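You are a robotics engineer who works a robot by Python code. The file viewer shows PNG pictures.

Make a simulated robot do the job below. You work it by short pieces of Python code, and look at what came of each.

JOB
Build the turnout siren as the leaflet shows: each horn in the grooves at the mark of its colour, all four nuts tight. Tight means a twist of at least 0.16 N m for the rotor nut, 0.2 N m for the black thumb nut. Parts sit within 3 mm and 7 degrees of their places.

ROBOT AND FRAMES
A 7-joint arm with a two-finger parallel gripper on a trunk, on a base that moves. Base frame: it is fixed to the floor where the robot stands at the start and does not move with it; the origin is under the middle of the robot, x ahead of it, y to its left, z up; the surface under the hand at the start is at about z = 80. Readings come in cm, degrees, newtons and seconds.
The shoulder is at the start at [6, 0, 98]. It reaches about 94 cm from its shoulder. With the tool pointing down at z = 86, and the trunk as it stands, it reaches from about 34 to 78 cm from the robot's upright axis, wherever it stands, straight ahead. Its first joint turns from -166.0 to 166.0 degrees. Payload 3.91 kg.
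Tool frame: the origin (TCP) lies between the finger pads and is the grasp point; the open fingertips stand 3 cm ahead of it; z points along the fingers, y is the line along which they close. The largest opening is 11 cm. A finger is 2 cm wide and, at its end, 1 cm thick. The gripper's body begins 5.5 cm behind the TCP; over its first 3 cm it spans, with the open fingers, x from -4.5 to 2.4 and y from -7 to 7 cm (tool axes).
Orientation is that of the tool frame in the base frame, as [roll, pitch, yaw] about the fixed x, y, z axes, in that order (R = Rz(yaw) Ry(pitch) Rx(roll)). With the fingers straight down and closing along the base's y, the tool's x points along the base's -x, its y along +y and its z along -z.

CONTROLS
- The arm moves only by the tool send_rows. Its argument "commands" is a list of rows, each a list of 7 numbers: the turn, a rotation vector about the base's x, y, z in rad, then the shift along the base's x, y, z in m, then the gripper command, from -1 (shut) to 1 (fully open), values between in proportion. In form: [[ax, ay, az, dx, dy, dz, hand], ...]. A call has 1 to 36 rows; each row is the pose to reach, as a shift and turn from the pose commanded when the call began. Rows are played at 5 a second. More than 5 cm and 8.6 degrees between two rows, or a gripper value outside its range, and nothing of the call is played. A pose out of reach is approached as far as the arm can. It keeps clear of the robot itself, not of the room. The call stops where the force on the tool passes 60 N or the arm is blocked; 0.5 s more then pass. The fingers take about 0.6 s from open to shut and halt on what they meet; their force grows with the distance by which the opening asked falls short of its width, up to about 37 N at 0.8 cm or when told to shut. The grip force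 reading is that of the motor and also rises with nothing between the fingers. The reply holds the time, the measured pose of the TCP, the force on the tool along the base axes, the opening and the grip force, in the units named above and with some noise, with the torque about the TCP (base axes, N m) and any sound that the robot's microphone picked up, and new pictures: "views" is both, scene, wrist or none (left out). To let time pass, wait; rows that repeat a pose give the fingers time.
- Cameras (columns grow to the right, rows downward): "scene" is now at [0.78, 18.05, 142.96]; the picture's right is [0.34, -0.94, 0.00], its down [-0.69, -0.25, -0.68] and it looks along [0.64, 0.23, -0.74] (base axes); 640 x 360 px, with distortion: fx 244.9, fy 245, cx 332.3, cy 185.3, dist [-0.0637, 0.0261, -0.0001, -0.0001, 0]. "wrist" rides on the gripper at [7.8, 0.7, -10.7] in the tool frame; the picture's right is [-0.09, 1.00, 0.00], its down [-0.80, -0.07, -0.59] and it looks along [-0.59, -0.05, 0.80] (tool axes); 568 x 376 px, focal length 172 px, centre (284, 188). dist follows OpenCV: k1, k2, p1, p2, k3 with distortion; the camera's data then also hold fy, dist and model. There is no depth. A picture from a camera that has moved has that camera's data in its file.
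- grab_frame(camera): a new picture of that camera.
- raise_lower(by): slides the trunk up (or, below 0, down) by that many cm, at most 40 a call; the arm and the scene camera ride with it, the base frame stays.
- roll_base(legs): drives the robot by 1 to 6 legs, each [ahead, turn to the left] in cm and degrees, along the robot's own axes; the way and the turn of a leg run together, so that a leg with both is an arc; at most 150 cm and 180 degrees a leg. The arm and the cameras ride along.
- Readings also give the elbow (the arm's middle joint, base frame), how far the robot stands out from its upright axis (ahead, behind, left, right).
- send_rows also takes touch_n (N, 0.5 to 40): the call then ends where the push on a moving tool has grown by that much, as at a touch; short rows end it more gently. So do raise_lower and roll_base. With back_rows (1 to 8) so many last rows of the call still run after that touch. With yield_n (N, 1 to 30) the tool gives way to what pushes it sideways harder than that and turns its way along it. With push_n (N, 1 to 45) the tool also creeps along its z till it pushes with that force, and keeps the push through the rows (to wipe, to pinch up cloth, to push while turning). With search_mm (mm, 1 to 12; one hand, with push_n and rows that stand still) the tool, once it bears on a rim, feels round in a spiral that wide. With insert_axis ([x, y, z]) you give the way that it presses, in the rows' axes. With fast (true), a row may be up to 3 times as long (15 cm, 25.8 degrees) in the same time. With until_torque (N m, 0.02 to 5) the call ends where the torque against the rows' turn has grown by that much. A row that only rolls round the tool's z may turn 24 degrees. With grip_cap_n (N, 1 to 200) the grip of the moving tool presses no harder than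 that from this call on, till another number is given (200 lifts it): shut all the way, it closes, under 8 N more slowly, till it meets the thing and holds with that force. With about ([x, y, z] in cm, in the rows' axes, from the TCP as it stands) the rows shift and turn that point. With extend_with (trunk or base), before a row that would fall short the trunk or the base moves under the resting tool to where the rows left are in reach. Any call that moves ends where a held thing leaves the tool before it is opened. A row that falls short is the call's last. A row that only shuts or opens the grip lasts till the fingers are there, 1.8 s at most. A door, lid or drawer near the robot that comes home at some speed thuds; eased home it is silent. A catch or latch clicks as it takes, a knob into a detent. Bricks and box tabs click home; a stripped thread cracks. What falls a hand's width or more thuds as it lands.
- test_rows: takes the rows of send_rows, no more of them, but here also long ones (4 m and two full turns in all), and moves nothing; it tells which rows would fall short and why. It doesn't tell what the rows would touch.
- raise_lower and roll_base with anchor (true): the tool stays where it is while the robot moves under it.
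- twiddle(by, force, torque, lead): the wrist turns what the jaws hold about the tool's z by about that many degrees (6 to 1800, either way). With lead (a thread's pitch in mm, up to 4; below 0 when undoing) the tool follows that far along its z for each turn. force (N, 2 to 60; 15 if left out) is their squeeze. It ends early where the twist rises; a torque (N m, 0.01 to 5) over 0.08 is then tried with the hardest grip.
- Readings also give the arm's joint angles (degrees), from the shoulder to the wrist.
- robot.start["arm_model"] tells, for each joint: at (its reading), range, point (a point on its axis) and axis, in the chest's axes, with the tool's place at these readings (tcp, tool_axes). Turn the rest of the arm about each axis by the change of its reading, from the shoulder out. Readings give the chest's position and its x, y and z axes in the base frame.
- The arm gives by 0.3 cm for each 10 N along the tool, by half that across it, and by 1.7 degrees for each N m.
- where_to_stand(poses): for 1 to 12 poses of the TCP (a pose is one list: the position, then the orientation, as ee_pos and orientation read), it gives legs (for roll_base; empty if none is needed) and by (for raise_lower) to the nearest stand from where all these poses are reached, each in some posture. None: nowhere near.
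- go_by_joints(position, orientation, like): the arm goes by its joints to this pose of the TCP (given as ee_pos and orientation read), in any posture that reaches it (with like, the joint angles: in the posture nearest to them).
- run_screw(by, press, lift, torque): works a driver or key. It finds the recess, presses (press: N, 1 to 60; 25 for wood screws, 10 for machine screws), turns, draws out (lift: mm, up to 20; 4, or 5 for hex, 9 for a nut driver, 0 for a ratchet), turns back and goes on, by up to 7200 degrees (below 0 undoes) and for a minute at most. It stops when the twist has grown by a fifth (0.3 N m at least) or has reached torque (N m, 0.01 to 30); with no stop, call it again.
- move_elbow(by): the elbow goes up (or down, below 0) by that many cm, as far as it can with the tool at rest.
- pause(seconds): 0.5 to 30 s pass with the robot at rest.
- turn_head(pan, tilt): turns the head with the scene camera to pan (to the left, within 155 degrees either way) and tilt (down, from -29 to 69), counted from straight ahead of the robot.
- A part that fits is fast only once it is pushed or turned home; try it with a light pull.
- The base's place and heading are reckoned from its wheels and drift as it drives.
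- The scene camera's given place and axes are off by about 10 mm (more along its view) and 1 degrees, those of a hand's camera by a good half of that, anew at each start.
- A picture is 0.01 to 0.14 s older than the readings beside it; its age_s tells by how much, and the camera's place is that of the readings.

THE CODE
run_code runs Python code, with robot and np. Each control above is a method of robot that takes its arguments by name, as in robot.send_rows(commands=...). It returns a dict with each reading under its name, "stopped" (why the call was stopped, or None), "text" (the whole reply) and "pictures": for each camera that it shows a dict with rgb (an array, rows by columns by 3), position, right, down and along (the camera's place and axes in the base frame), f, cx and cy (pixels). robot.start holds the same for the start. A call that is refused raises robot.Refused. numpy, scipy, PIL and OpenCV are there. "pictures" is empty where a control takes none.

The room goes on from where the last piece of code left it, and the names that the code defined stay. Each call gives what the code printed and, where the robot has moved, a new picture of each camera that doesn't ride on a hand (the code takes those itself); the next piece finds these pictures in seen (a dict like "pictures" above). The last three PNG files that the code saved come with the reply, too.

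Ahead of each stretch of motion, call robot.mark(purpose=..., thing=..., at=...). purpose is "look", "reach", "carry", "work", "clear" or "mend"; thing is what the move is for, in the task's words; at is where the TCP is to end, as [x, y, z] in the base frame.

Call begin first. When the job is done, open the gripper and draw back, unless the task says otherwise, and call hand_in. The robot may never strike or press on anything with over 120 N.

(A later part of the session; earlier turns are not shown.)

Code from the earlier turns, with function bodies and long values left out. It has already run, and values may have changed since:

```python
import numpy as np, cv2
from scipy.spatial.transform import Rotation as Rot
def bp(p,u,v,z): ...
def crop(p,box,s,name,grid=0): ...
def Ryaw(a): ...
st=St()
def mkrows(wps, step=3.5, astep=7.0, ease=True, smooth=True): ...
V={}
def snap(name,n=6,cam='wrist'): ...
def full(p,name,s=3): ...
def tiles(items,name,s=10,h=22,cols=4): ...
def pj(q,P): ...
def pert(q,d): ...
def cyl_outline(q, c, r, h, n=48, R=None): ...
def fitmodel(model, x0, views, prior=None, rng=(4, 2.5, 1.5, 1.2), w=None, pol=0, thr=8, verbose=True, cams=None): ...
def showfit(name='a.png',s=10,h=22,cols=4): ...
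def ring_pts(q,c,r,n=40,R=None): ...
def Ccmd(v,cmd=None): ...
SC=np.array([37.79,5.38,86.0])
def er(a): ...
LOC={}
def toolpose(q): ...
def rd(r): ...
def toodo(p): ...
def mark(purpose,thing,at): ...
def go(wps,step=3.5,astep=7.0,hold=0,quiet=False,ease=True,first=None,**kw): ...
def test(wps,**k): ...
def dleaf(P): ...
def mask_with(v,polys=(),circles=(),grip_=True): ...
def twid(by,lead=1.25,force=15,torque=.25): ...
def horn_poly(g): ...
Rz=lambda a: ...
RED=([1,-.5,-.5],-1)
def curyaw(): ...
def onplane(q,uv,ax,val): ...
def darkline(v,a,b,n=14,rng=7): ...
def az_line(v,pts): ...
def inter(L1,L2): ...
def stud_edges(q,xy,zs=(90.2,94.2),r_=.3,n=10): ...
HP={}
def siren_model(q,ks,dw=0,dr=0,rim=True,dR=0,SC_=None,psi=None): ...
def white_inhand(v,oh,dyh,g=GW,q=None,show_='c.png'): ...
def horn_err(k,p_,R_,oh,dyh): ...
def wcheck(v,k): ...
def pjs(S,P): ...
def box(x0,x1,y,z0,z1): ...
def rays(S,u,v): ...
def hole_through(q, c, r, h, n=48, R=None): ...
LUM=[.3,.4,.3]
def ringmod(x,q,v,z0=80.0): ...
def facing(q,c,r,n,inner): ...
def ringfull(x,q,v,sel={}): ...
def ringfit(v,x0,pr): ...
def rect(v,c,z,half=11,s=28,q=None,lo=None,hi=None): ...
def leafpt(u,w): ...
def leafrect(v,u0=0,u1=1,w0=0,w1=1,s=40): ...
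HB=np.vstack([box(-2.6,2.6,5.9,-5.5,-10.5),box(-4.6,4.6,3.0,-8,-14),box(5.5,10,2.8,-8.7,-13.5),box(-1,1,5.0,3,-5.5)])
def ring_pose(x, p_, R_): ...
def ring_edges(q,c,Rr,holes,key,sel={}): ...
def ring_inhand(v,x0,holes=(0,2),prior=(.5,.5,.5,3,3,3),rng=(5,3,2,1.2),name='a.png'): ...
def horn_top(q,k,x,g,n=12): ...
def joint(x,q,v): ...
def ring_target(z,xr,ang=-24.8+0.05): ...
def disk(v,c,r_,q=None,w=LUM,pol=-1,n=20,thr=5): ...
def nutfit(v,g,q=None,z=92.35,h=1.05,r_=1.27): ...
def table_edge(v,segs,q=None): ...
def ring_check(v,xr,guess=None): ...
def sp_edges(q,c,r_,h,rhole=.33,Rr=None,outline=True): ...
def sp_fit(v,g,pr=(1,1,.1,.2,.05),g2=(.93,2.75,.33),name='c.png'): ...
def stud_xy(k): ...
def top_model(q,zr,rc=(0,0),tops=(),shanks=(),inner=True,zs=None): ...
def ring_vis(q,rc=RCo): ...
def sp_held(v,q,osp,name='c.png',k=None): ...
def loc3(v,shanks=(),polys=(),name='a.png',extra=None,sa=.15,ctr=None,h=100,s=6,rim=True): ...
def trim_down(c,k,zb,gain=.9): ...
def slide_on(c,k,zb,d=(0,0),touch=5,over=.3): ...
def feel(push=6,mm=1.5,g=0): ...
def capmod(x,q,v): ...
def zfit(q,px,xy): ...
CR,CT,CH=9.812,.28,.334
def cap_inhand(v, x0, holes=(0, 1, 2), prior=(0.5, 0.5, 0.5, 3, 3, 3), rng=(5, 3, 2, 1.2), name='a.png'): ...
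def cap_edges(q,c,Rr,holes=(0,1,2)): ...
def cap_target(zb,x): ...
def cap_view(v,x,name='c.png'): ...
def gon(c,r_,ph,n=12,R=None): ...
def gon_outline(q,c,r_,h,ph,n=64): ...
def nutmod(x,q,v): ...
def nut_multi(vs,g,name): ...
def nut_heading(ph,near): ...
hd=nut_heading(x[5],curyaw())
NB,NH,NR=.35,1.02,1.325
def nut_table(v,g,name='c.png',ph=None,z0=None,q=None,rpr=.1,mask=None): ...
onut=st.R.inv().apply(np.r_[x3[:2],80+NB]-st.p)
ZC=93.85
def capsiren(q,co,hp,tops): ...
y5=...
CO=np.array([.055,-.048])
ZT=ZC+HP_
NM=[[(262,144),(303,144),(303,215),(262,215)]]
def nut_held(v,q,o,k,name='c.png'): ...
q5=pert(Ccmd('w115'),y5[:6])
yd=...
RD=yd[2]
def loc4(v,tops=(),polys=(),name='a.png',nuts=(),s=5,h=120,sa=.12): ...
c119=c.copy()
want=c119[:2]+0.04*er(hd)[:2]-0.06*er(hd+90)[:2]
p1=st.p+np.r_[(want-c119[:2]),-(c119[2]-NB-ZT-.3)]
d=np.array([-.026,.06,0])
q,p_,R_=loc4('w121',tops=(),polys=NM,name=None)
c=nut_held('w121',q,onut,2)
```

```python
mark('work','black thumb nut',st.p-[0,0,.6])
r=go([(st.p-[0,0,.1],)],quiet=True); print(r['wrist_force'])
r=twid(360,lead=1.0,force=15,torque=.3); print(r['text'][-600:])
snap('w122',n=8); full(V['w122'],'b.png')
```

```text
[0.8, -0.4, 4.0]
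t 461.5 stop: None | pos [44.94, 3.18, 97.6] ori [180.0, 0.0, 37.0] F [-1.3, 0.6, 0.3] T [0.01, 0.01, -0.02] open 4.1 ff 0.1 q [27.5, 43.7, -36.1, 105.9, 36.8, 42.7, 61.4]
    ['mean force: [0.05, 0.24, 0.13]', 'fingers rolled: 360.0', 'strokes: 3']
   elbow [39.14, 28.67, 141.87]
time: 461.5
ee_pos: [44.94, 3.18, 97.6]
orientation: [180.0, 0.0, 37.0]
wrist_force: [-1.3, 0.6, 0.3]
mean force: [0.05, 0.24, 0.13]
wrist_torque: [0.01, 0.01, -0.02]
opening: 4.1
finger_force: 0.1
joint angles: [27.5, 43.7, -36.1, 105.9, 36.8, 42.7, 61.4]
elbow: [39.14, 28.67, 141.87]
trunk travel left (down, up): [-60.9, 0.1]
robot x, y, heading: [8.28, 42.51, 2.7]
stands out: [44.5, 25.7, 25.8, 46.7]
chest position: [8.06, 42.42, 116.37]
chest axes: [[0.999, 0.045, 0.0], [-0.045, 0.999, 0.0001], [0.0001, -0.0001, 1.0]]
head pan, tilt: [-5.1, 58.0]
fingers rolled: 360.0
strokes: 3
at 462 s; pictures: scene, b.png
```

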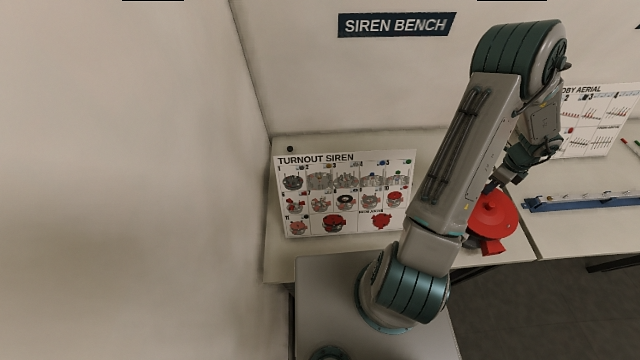

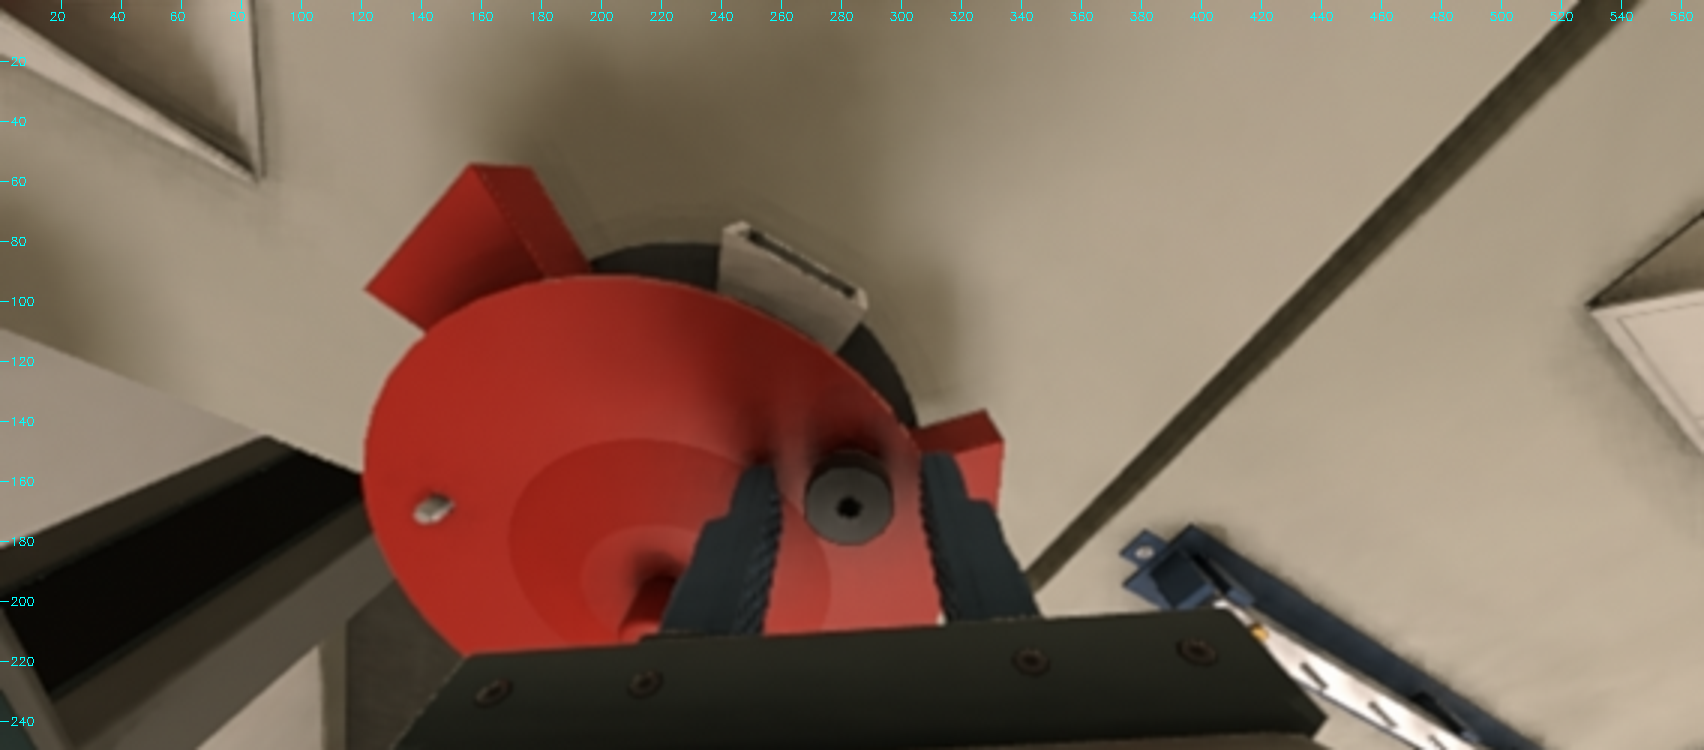

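```python
NM2=[[(258,144),(307,144),(307,215),(258,215)]]
def nut_height(v,k,tops=(),nuts=(),name='c.png',extra=()):
    q,p_,R_=loc4(v,tops=tops,nuts=nuts,polys=NM2+list(extra),name='a.png'); V[v]['mask']=np.zeros((376,568),np.uint8)
    def mod(x,q,v):
        c=np.r_[stud_xy(k)+x[1:3],x[0]]; P,N=cyl_outline(q,c,1.315,1.01,48)
        return [(P,N,[1,0,0],1),ring_pts(q,c+[0,0,.96],.33,20)+(LUM,1)]
    g=p_[2]-3.13
    x=fitmodel(mod,[g,0,0],[v],prior=[1,.02,.02],cams={v:q},rng=(3,2,1.2),thr=4,verbose=False); showfit(name,16,24)
    print('disc bottom above cap %.2f'%(x[0]-ZC),'tips above cap %.2f'%(p_[2]-3-ZC),'axis off',(p_[:2]-stud_xy(k)).round(2)); return x[0]-ZC,p_
h,p_=nut_height('w122',2,tops=(0,))
```

```text
fit [ 0.005 -0.508  0.048 -0.251  0.252 -0.096  0.018] 
  sd [0.116 0.144 0.119 0.032 0.046 0.068 0.016] n 90 med 0.12
w122 tool - cmd [-0.15   0.247 -0.153]
disc bottom above cap 0.43 tips above cap 0.60 axis off [-0.07  0.21]
at 462 s; pictures: a.png, c.png
```

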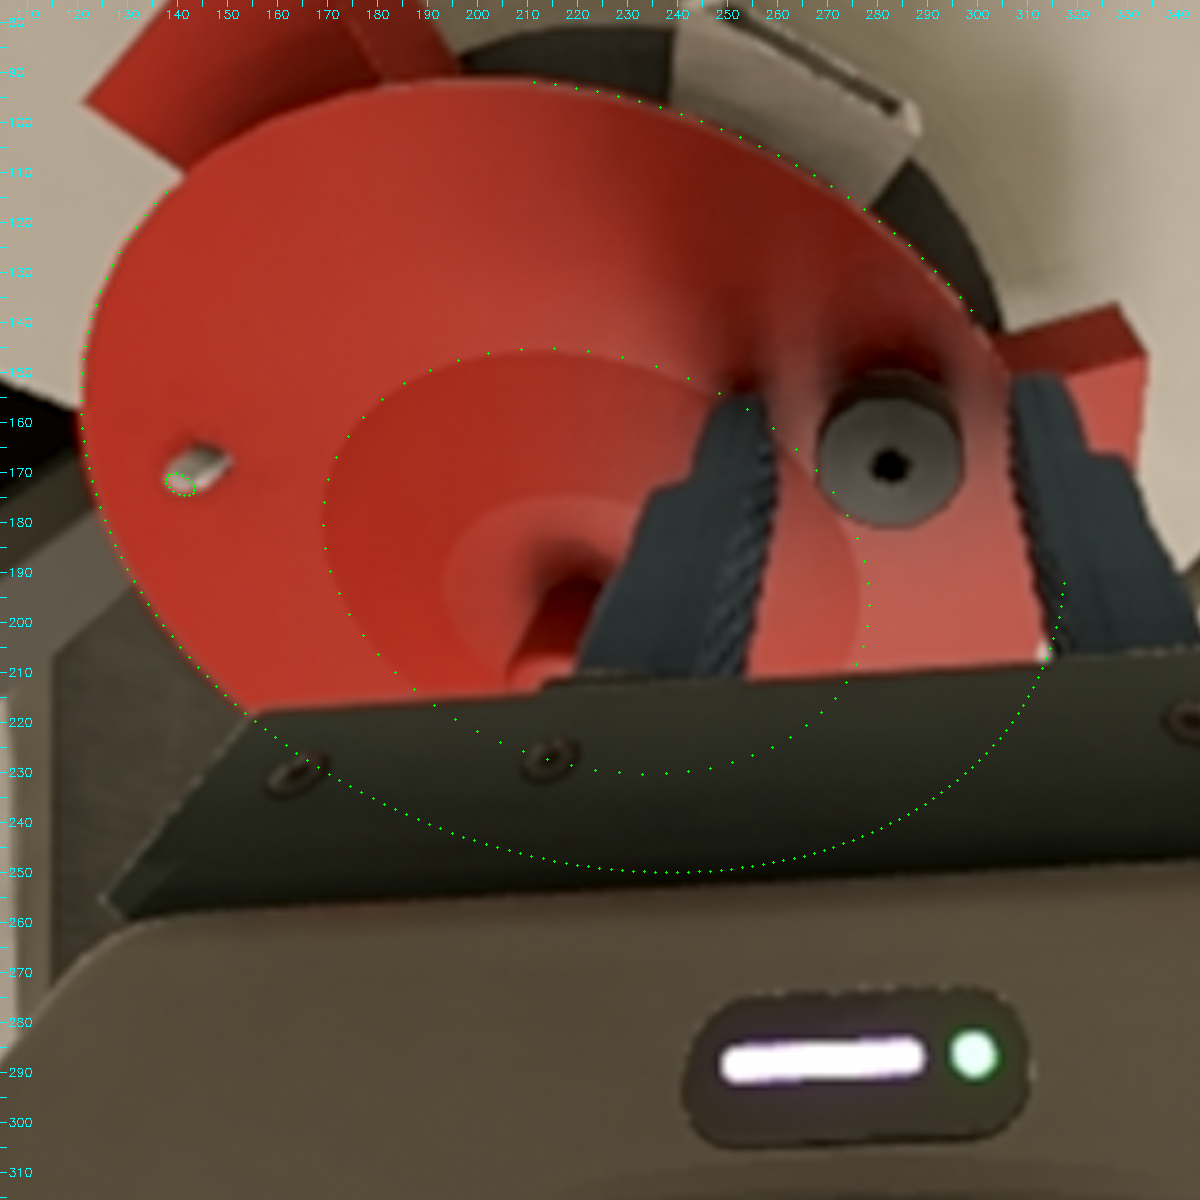

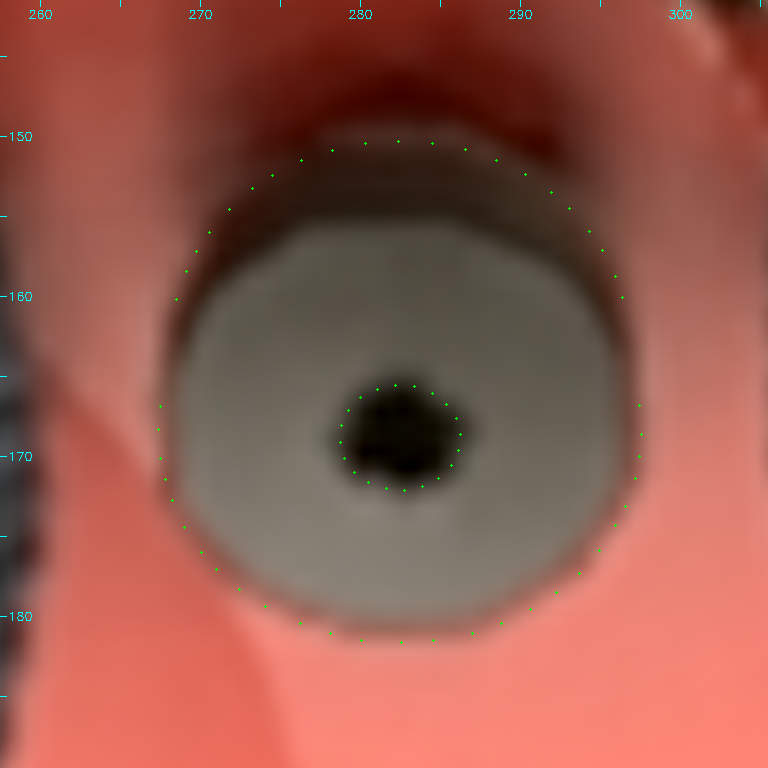

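```python
r=go([(st.p+[0,0,.2],)],quiet=True); z0=r['ee_pos'][2]
r=twid(1800,lead=1.0,force=15,torque=.3); print(r['text'][-330:]); print(z0)
snap('w123',n=8); full(V['w123'],'b.png'); h,p_=nut_height('w123',2)
```

```text
t 527.2 stop: the twist at the wrist rose to the torque asked for | pos [45.02, 3.1, 97.59] ori [-179.8, -0.8, 33.3] F [0.1, -0.2, 0.5] T [-0.01, -0.04, -0.03] open 4.11 ff 0.0 q [30.0, 42.8, -33.2, 105.7, 34.9, 42.3, 66.3]
    ['mean force: [-0.03, 0.32, 0.01]', 'fingers rolled: 921.0', 'strokes: 8', 'stopped: the twist at the wrist rose to the torque asked for']
   elbow [38.42, 27.84, 141.88]
60.9, 0.1]
robot x, y, heading: [8.28, 42.51, 2.7]
stands out: [44.6, 25.7, 25.8, 46.9]
chest position: [8.06, 42.42, 116.37]
chest axes: [[0.999, 0.0451, 0.0], [-0.0451, 0.999, 0.0001], [0.0, -0.0001, 1.0]]
head pan, tilt: [-5.1, 58.0]
fingers rolled: 921.0
strokes: 8
stopped: the twist at the wrist rose to the torque asked for
97.71
fit [ 0.105 -0.733 -0.007 -0.347  0.289 -0.016  0.038] 
  sd [0.242 0.212 0.12  0.038 0.071 0.124 0.03 ] n 75 med 0.14
w123 tool - cmd [-0.206  0.31  -0.105]
disc bottom above cap 0.25 tips above cap 0.64 axis off [-0.04  0.19]
at 527 s; pictures: scene, b.png, a.png, c.png
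```

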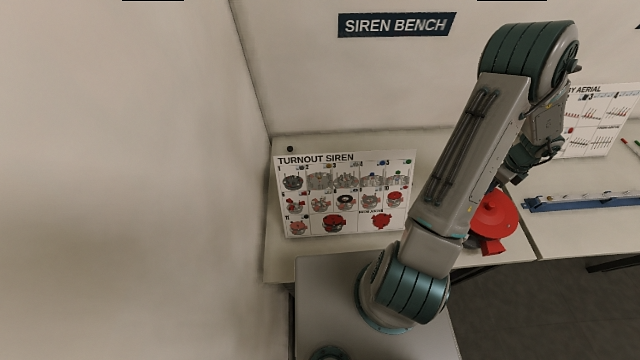

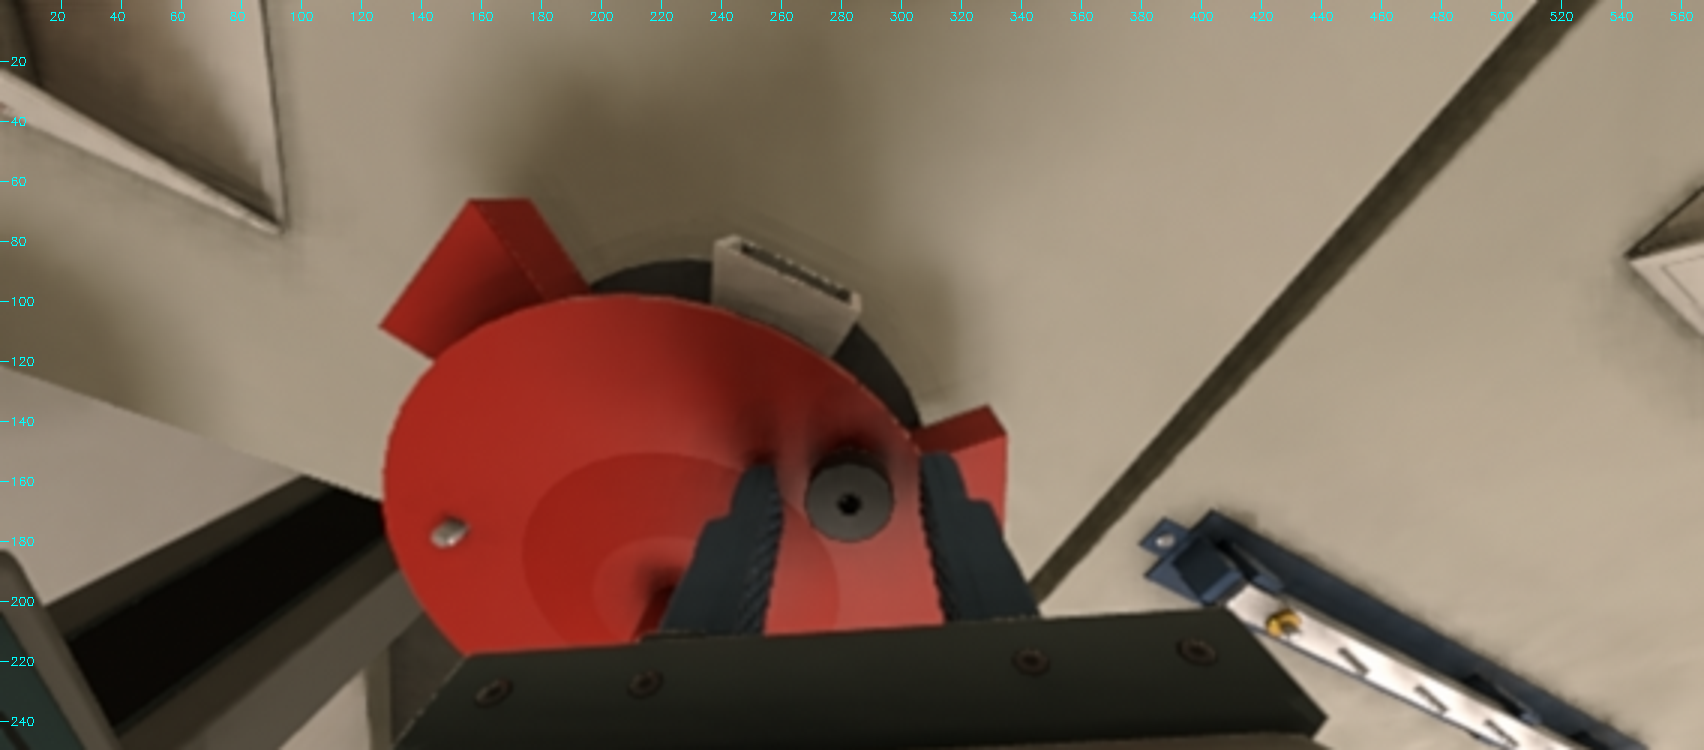

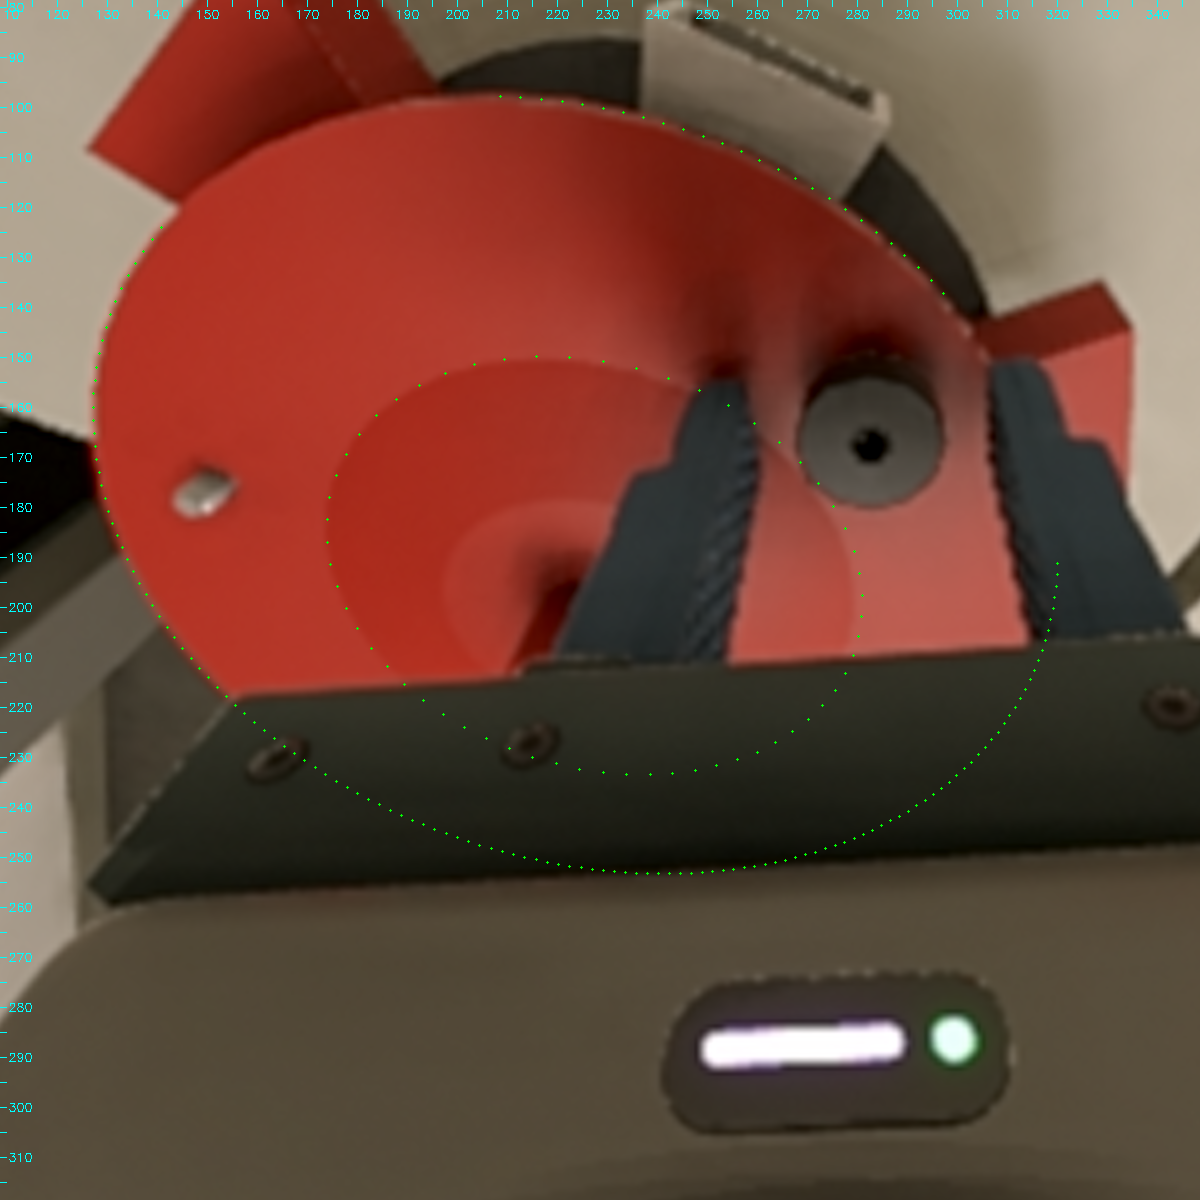

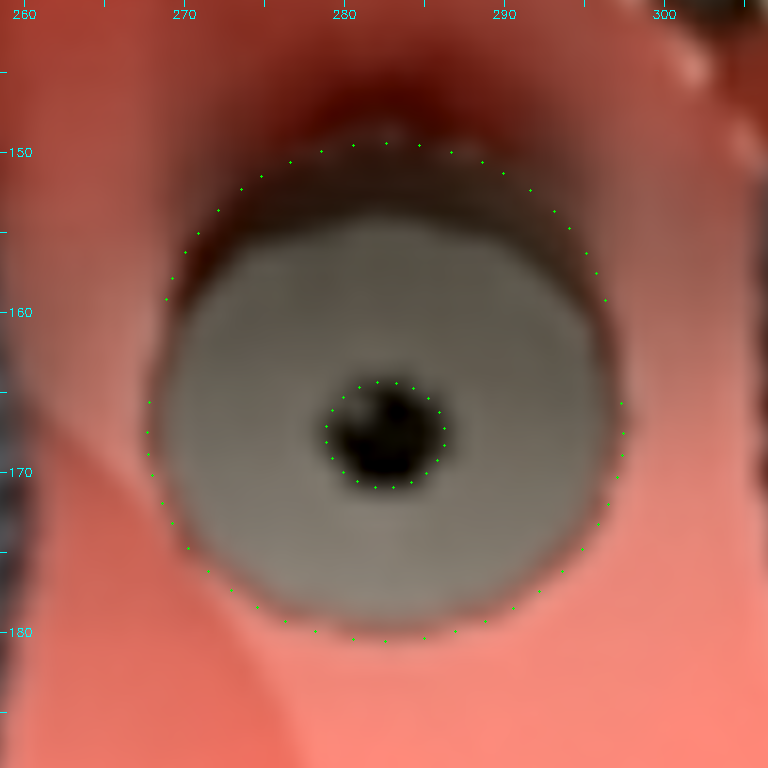

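```python
print('tool tilt by camera',np.degrees((toolpose(LOC['w123'])[1]*Ryaw(curyaw()).inv()).as_rotvec()).round(2),'by reading',np.degrees((st.R*Ryaw(curyaw()).inv()).as_rotvec()).round(2))
AM=robot.start['arm_model']; print(AM)
def fk(qs,chest,axes):
    J=AM['joints']; Rc=np.array(axes).T; R=Rot.identity(); t=np.zeros(3); out=[]
    for j,a in zip(J,qs):
        p=R.apply(j['point'])+t; ax=R.apply(j['axis']); out.append((np.array(chest)+Rc@p,Rc@ax))
        dR=Rot.from_rotvec(ax*np.radians(a-j['at'])); t=dR.apply(t-p)+p; R=dR*R
    return out,np.array(chest)+Rc@(R.apply(AM['tcp'])+t)
S=snap('s123',cam='scene'); crop(S,(440,20,600,230),6,'a.png',10)
```

```text
tool tilt by camera [ 0.71 -1.3  -0.  ] by reading [ 0.6  -0.56  0.  ]
{'at': [6.01, -5.02, -2.33, 109.95, -0.21, 75.07, -8.28], 'range': [[-164.0, 164.0], [-84.0, 118.0], [-147.0, 147.0], [2.0, 147.0], [-164.0, 164.0], [-115.0, 115.0], [-172.0, 172.0]], 'point': [[6.0, -0.01, -15.99], [6.0, -0.01, 0.01], [5.01, 0.1, 11.36], [6.42, -0.21, 38.19], [18.09, -1.92, 38.96], [40.84, -5.23, 32.83], [40.85, -5.23, 25.83]], 'axis': [[0.0, 0.0001, -1.0], [0.1047, 0.9945, 0.0001], [-0.087, 0.0091, 0.9962], [0.1449, 0.9894, 0.0036], [0.9562, -0.1391, -0.2577], [0.144, 0.9896, 0.0], [0.0, 0.0, -1.0]], 'slides': [False, False, False, False, False, False, False], 'tcp': [40.85, -5.23, 12.33], 'tool_axes': [[-1.0, 0.0, 0.0], [0.0, 1.0, 0.0], [0.0, 0.0, -1.0]]}
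at 527 s; pictures: a.png
```

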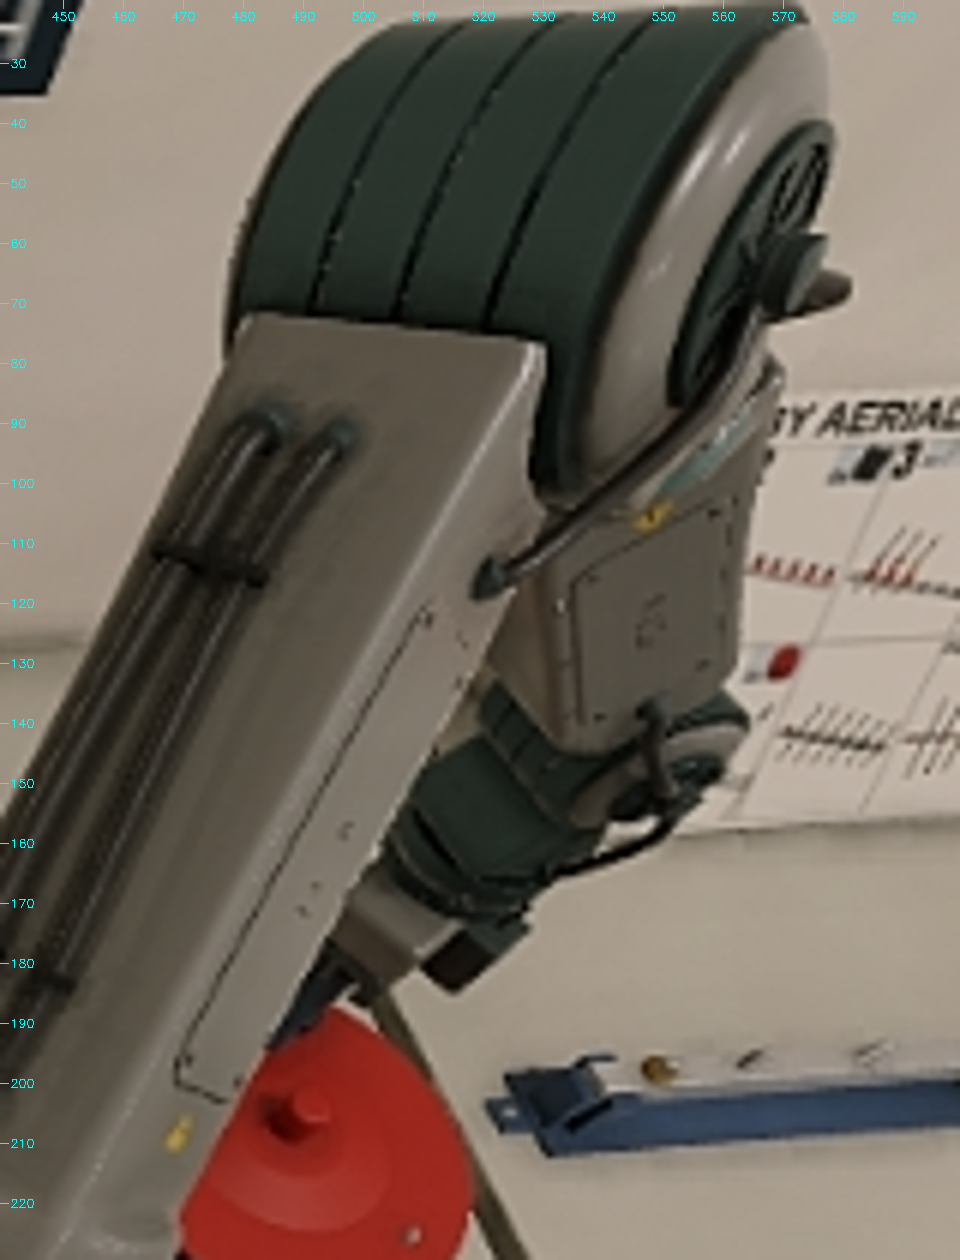

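```python
def fk(qs,chest,axes):
    Rc=np.array(axes).T; R=Rot.identity(); t=np.zeros(3); out=[]
    for at,pt,ax,a in zip(AM['at'],AM['point'],AM['axis'],qs):
        p=R.apply(pt)+t; ax=R.apply(ax); out.append((np.array(chest)+Rc@p,Rc@ax))
        dR=Rot.from_rotvec(ax*np.radians(a-at)); t=dR.apply(t-p)+p; R=dR*R
    return out,np.array(chest)+Rc@(R.apply(AM['tcp'])+t)
def arm_shape(J,rw=3.7,ww=4.0,fw=3.5,fh=3.5):
    W,a6=J[5]; f=-J[4][1]; n=np.cross(a6,f); t=np.linspace(0,2*np.pi,28)[:,None]; P=[]
    for s in(1,-1): P.append(W+s*ww*a6+rw*(np.cos(t)*f+np.sin(t)*n))
    L=np.linspace(3,22,14)[:,None]
    for s in(1,-1):
        for u in(1,-1): P.append(W+L*f+s*fw*a6+u*fh*n)
    return np.vstack(P)
ax=[[0.9991,0.0427,0],[-0.0427,0.9991,0],[0,0,1]]
J,tc=fk([-12.2,48.7,13.8,72.4,-12.2,60.2,-6.6],[1.63,42.05,116.23],ax); print(tc)
S=V['s66']; d=np.array([.3,.9]); A=(S,(290,55),pjs(S,arm_shape(J))+d)
r=st.last; J2,tc=fk(r['joint angles'],r['chest position'],r['chest axes']); print(tc,r['ee_pos'])
B=(V['s123'],(540,135),pjs(V['s123'],arm_shape(J2))+d)
tiles([A,B],'a.png',10,42)
```

```text
[ 65.7779844   66.29375744 103.92570316]
[44.92455061  3.24837009 97.59839   ] [45.02, 3.1, 97.59]
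at 527 s; pictures: a.png
```

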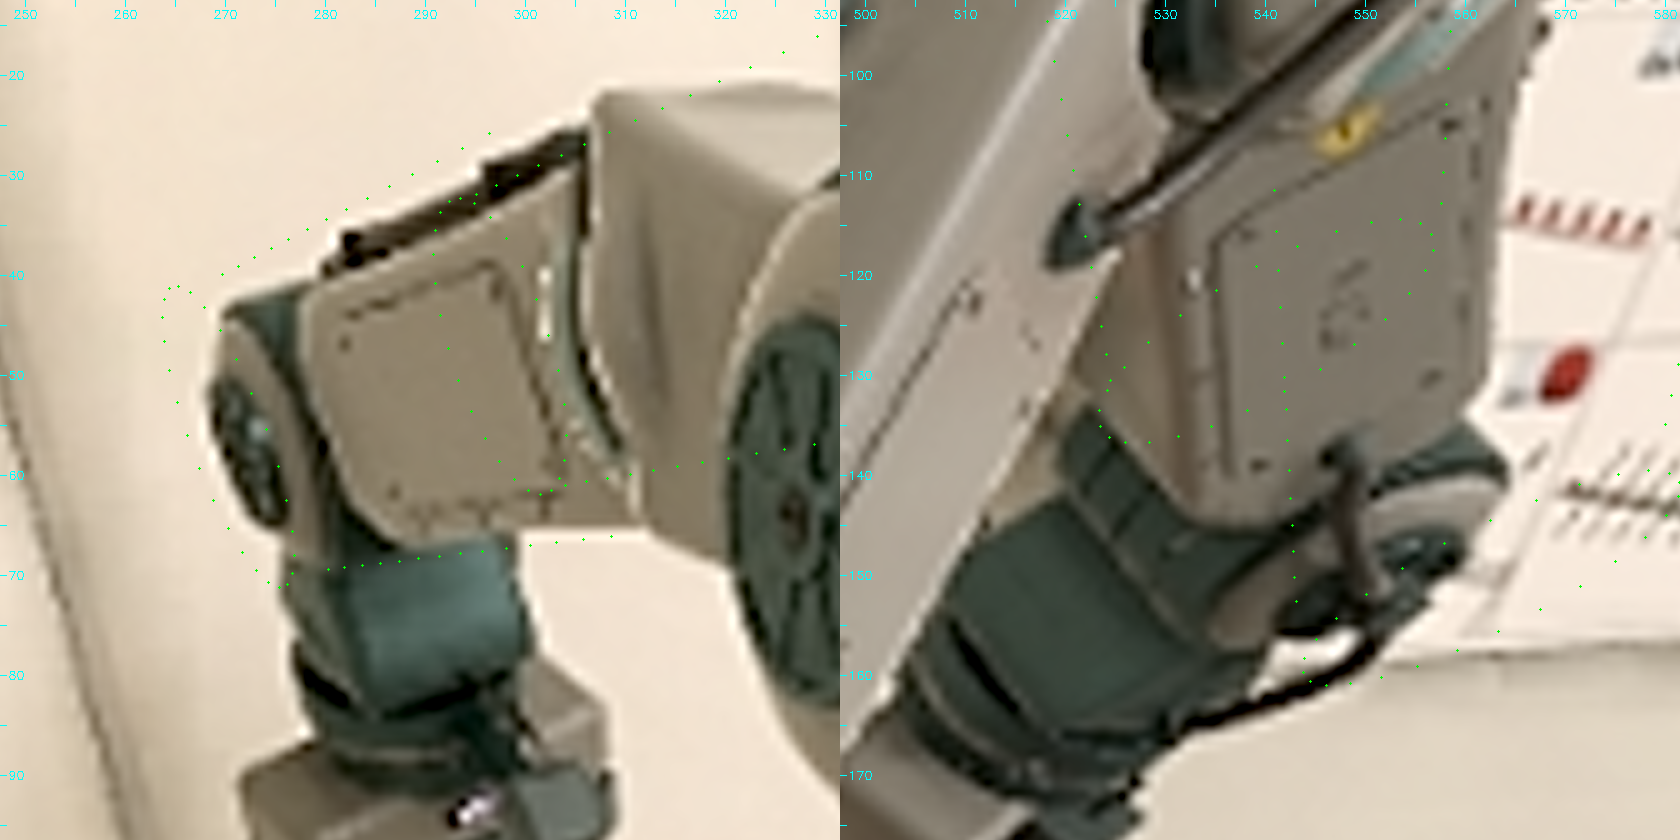

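```python
TA=Rot.from_matrix(np.array(AM['tool_axes']).T)
def fk2(qs,chest,Rc):
    R=Rot.identity(); t=np.zeros(3); out=[]
    for at,pt,ax,a in zip(AM['at'],AM['point'],AM['axis'],qs):
        p=R.apply(pt)+t; ax=R.apply(ax); out.append((chest+Rc.apply(p),Rc.apply(ax)))
        dR=Rot.from_rotvec(ax*np.radians(a-at)); t=dR.apply(t-p)+p; R=dR*R
    return out,chest+Rc.apply(R.apply(AM['tcp'])+t),Rc*R*TA
def chest_map():
    r=st.last; c=np.array(r['chest position']); d=toodo(c)-c; c2=c-d; c2=c2-(toodo(c2)-c)
    ang=np.degrees(np.arctan2(*(toodo(c2+[100,0,0])-toodo(c2))[1::-1])); return c2,Rz(-ang)*Rot.from_matrix(np.array(r['chest axes']).T)
def ik_path(poses,q0=None):
    ch,Rc=chest_map(); q=np.array(st.last['joint angles'] if q0 is None else q0,float); Q=[]
    for p,R,_ in poses:
        for it in range(8):
            J,tc,Rt_=fk2(q,ch,Rc); e=np.r_[p-tc,(R*Rt_.inv()).as_rotvec()*20]
            M=np.array([np.r_[np.cross(a,tc-o),a*20] for o,a in J]).T
            q=q+np.degrees(np.clip(np.linalg.pinv(M)@e,-.15,.15))
        Q.append(q.copy())
    return Q
def arm_cloud(q):
    ch,Rc=chest_map(); J,tc,Rt_=fk2(q,ch,Rc); W,a6=J[5]; f=-J[4][1]; n=np.cross(a6,f); t=np.linspace(0,2*np.pi,24)[:,None]; P={}
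    P['wrist']=np.vstack([W+s*3.5*a6+3.5*(np.cos(t)*f+np.sin(t)*n) for s in(-1,-.5,0,.5,1)])
    sq=[(s,u) for s in np.linspace(-1,1,7) for u in np.linspace(-1,1,7) if max(abs(s),abs(u))>.99]
    P['fore']=np.array([W+L*f+s*(3.0+L*.06)*a6+u*(3.4+L*.05)*n for L in np.arange(2,33,1.) for s,u in sq])
    z=Rt_.apply([0,0,1]); m=np.cross(a6,z); P['neck']=np.vstack([W+L*z+3.9*(np.cos(t)*a6+np.sin(t)*m) for L in np.arange(0,11,1.)])
    P['hand']=tc+Rt_.apply(HB); return P,J
def arm_clear(wps,q0=None,**k):
    rows,poses=mkrows(wps,**k); Q=ik_path(poses,q0); best={}
    for q,(p,_,_) in zip(Q,poses):
        P,J=arm_cloud(q)
        for nm in P:
            m=dleaf(P[nm]).min()
            if m<best.get(nm,(99,))[0]: best[nm]=(round(float(m),1),p.round().tolist())
    print(len(rows),'rows',best,'\n end q',Q[-1].round(),'elbow',J[3][0].round(1)); return Q
N1=np.array([56.25,22.85])
p0=st.p.copy()
for hd1 in(-147,-60,40,100,125):
    hs=np.linspace(curyaw(),hd1,5)
    wp=[(p0+[0,0,3.5],),([50,6,101],Ryaw(hs[1])),([55,10,99],Ryaw(hs[2])),([58,14,95],Ryaw(hs[3])),([58,18,90],Ryaw(hs[4])),(np.r_[N1,87.2],),(np.r_[N1,83.5],)]
    print(hd1,end=' '); Q=arm_clear(wp,step=3.5,astep=8.3)
```

```text
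-147 13 rows {'wrist': (3.2, [56.0, 23.0, 85.0]), 'fore': (1.5, [56.0, 23.0, 84.0]), 'neck': (2.9, [56.0, 23.0, 85.0]), 'hand': (4.0, [57.0, 22.0, 88.0])} 
 end q [ 10.  55. -20. 111.  47.  23.  83.] elbow [ 46.8  36.  135.3]
-60 16 rows {'wrist': (2.9, [56.0, 23.0, 85.0]), 'fore': (1.9, [56.0, 23.0, 84.0]), 'neck': (2.8, [56.0, 23.0, 85.0]), 'hand': (0.0, [57.0, 22.0, 88.0])} 
 end q [ 21.  53.  -7. 111.  19.  17.  19.] elbow [ 44.9  31.  136.3]
40 28 rows {'wrist': (1.7, [56.0, 23.0, 85.0]), 'fore': (1.5, [56.0, 23.0, 84.0]), 'neck': (2.8, [56.0, 23.0, 85.0]), 'hand': (4.4, [57.0, 22.0, 88.0])} 
 end q [ 31.  53.   6. 111. -15.  17. -51.] elbow [ 42.8  26.4 136.3]
100 35 rows {'wrist': (2.3, [56.0, 23.0, 85.0]), 'fore': (2.7, [56.0, 23.0, 84.0]), 'neck': (2.8, [56.0, 23.0, 85.0]), 'hand': (3.6, [57.0, 22.0, 88.0])} 
 end q [ 38.  54.  14. 111. -35.  20. -94.] elbow [ 41.3  23.4 135.9]
125 38 rows {'wrist': (2.7, [56.0, 23.0, 84.0]), 'fore': (3.0, [56.0, 23.0, 84.0]), 'neck': (2.9, [56.0, 23.0, 85.0]), 'hand': (4.2, [56.0, 23.0, 85.0])} 
 end q [  41.   55.   18.  111.  -43.   22. -112.] elbow [ 40.5  21.9 135.5]
at 527 s; pictures: none, as the robot has not moved
```

```python
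st.p[2]=97.55; p0=st.p.copy(); h0=curyaw()
mark('clear','black thumb nut',p0+[0,0,3.3])
r=go([(p0+[0,0,3.3],Ryaw(h0),4.1)],step=1.8,quiet=True); snap('w124',n=8)
mark('reach','black thumb nut',np.r_[N1,83.5])
wp=[([50,5,101.5],Ryaw(-80)),([55,9,100],Ryaw(-10)),([58,13.5,95.5],Ryaw(60)),([58,18,90],Ryaw(106),4.2)]
Q=arm_clear(wp,step=3.5,astep=8.3); test(wp,step=3.5,astep=8.3)
r=go(wp,step=3.5,astep=8.3); print(r['elbow'])
snap('w125',n=8); full(V['w125'],'b.png')
x=nut_table('w125',bp(Ccmd('w125'),*pj(Ccmd('w125'),np.r_[N1,81])[0],81))
hd=nut_heading(x[5],112); print(hd); Q=arm_clear([(np.r_[x[:2]-[-.4,1.2],87],Ryaw(hd)),(np.r_[x[:2],85.3],),(np.r_[x[:2],83.5],)],step=1.5)
```

```text
32 rows {'wrist': (7.6, [58.0, 18.0, 90.0]), 'fore': (8.3, [58.0, 18.0, 90.0]), 'neck': (7.8, [58.0, 18.0, 90.0]), 'hand': (7.1, [58.0, 18.0, 90.0])} 
 end q [  47.   49.   21.  106.  -32.   32. -109.] elbow [ 37.1  20.9 138.7]
32 would fall short: row 23, 24, 25, 26, 27, 28, 29, 30, 31 (row 23: joint 7 at its end (1 is at the shoulder); short by 0.2 cm and 62.0 degrees; another posture of the arm reaches the last pose; with extend_with the robot looks for a place from which the rows are in reach)
t 535.1 stop: None | pos [58.02, 19.19, 90.07] ori [-180.0, -0.1, -73.7] F [0.1, -0.1, -0.4] T [-0.01, 0.02, -0.02] open 4.11 ff 0.0 q [47.0, 48.8, 21.5, 105.8, -32.2, 31.4, -108.0]
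    ["joints allow a turn about the tool's z of: [360.0, -90.0]"]
    cmd [58. 18. 90.] err [-0.02  0.06  0.07] [-0.1  -0.03 -0.1 ] chest [8.05, 42.42, 116.37]
[37.08, 21.99, 138.65]
w125 [56.261 22.704 80.35   1.281  1.017  9.123  0.276] res 0.102
114.12312352453498
7 rows {'wrist': (2.6, [56.0, 23.0, 84.0]), 'fore': (3.0, [56.0, 23.0, 84.0]), 'neck': (3.1, [56.0, 23.0, 86.0]), 'hand': (3.9, [56.0, 23.0, 86.0])} 
 end q [  40.   54.   16.  111.  -39.   21. -105.] elbow [ 40.9  22.6 135.7]
at 535 s; pictures: scene, b.png, c.png
```

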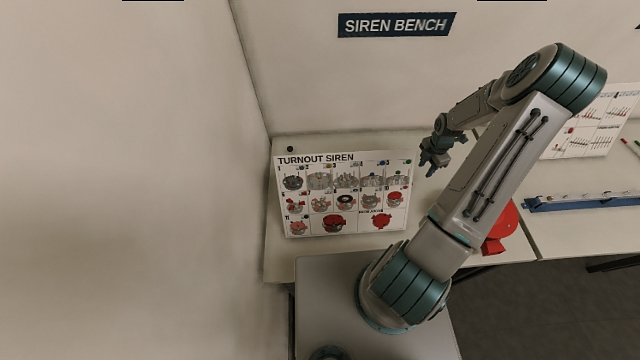

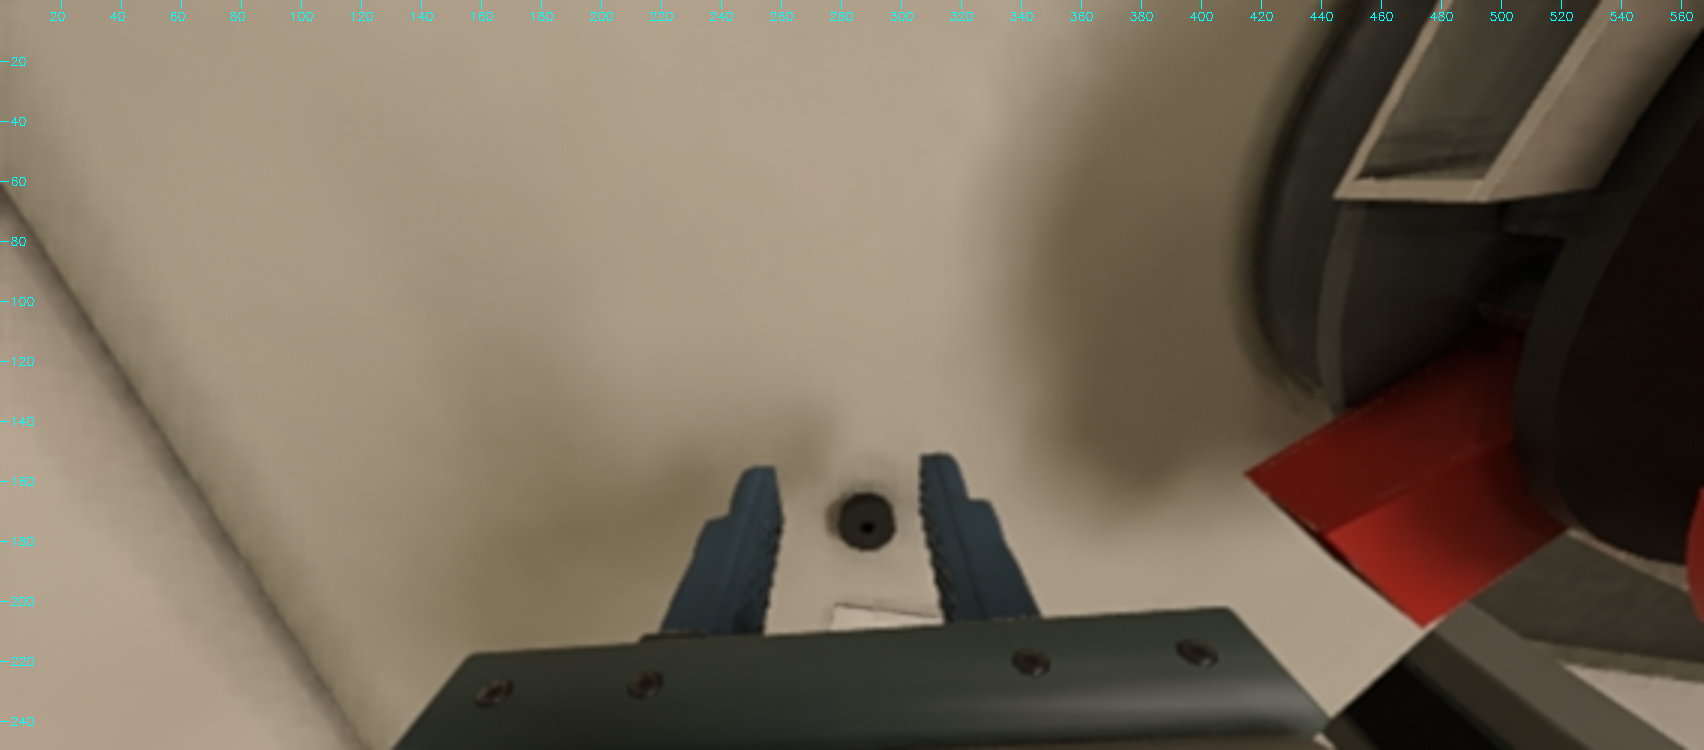

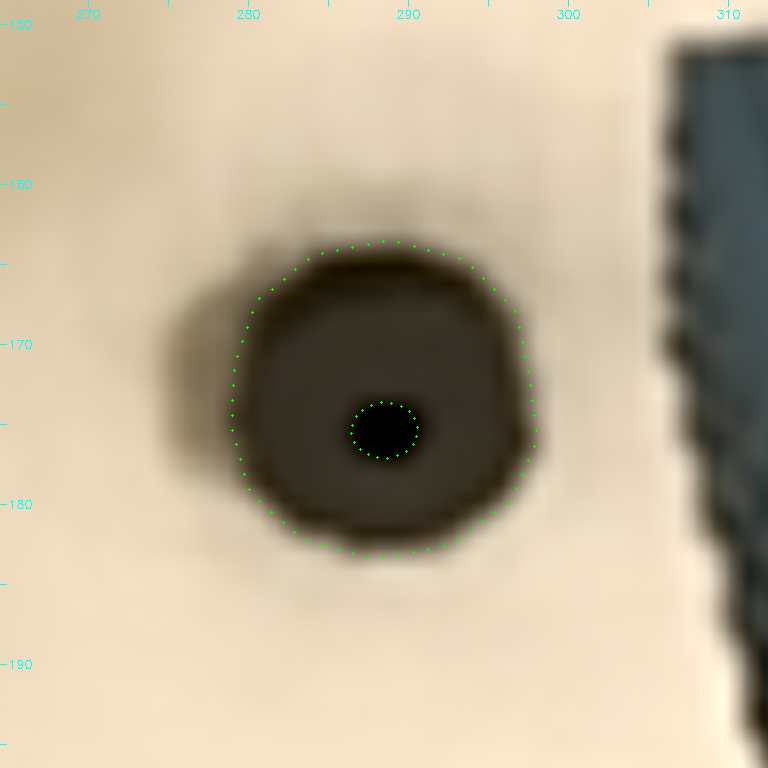

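```python
G=np.r_[x[:2],83.55]
r=go([(np.r_[x[:2]-[-.4,1.2],87],Ryaw(hd),3.8),(np.r_[x[:2],85.4],),(G,)],step=1.0,touch_n=4); print(r['elbow'])
assert not r['stopped']
snap('w126'); x2=nut_table('w126',x[:2],ph=x[5]); e=x2[:2]-st.p[:2]; print('off',e.round(3))
S=snap('s126',cam='scene'); crop(S,(390,100,480,190),11,'a.png',10)
```

```text
t 538.9 stop: None | pos [56.26, 23.94, 83.69] ori [180.0, 0.0, -65.8] F [0.9, -0.5, 0.4] T [0.01, -0.01, 0.03] open 3.9 ff 0.1 q [39.4, 53.8, 15.8, 111.0, -38.9, 20.5, -104.3]
    ["joints allow a turn about the tool's z of: [360.0, -90.0]"]
    cmd [56.26 22.7  83.55] err [-0.01  0.12  0.14] [-0.   -0.   -0.32] chest [8.07, 42.42, 116.37]
[40.85, 23.77, 135.87]
w126 [56.319 22.617 80.35   1.291  1.023  5.462  0.33 ] res 0.129
off [ 0.057 -0.088]
at 539 s; pictures: scene, c.png, a.png
```

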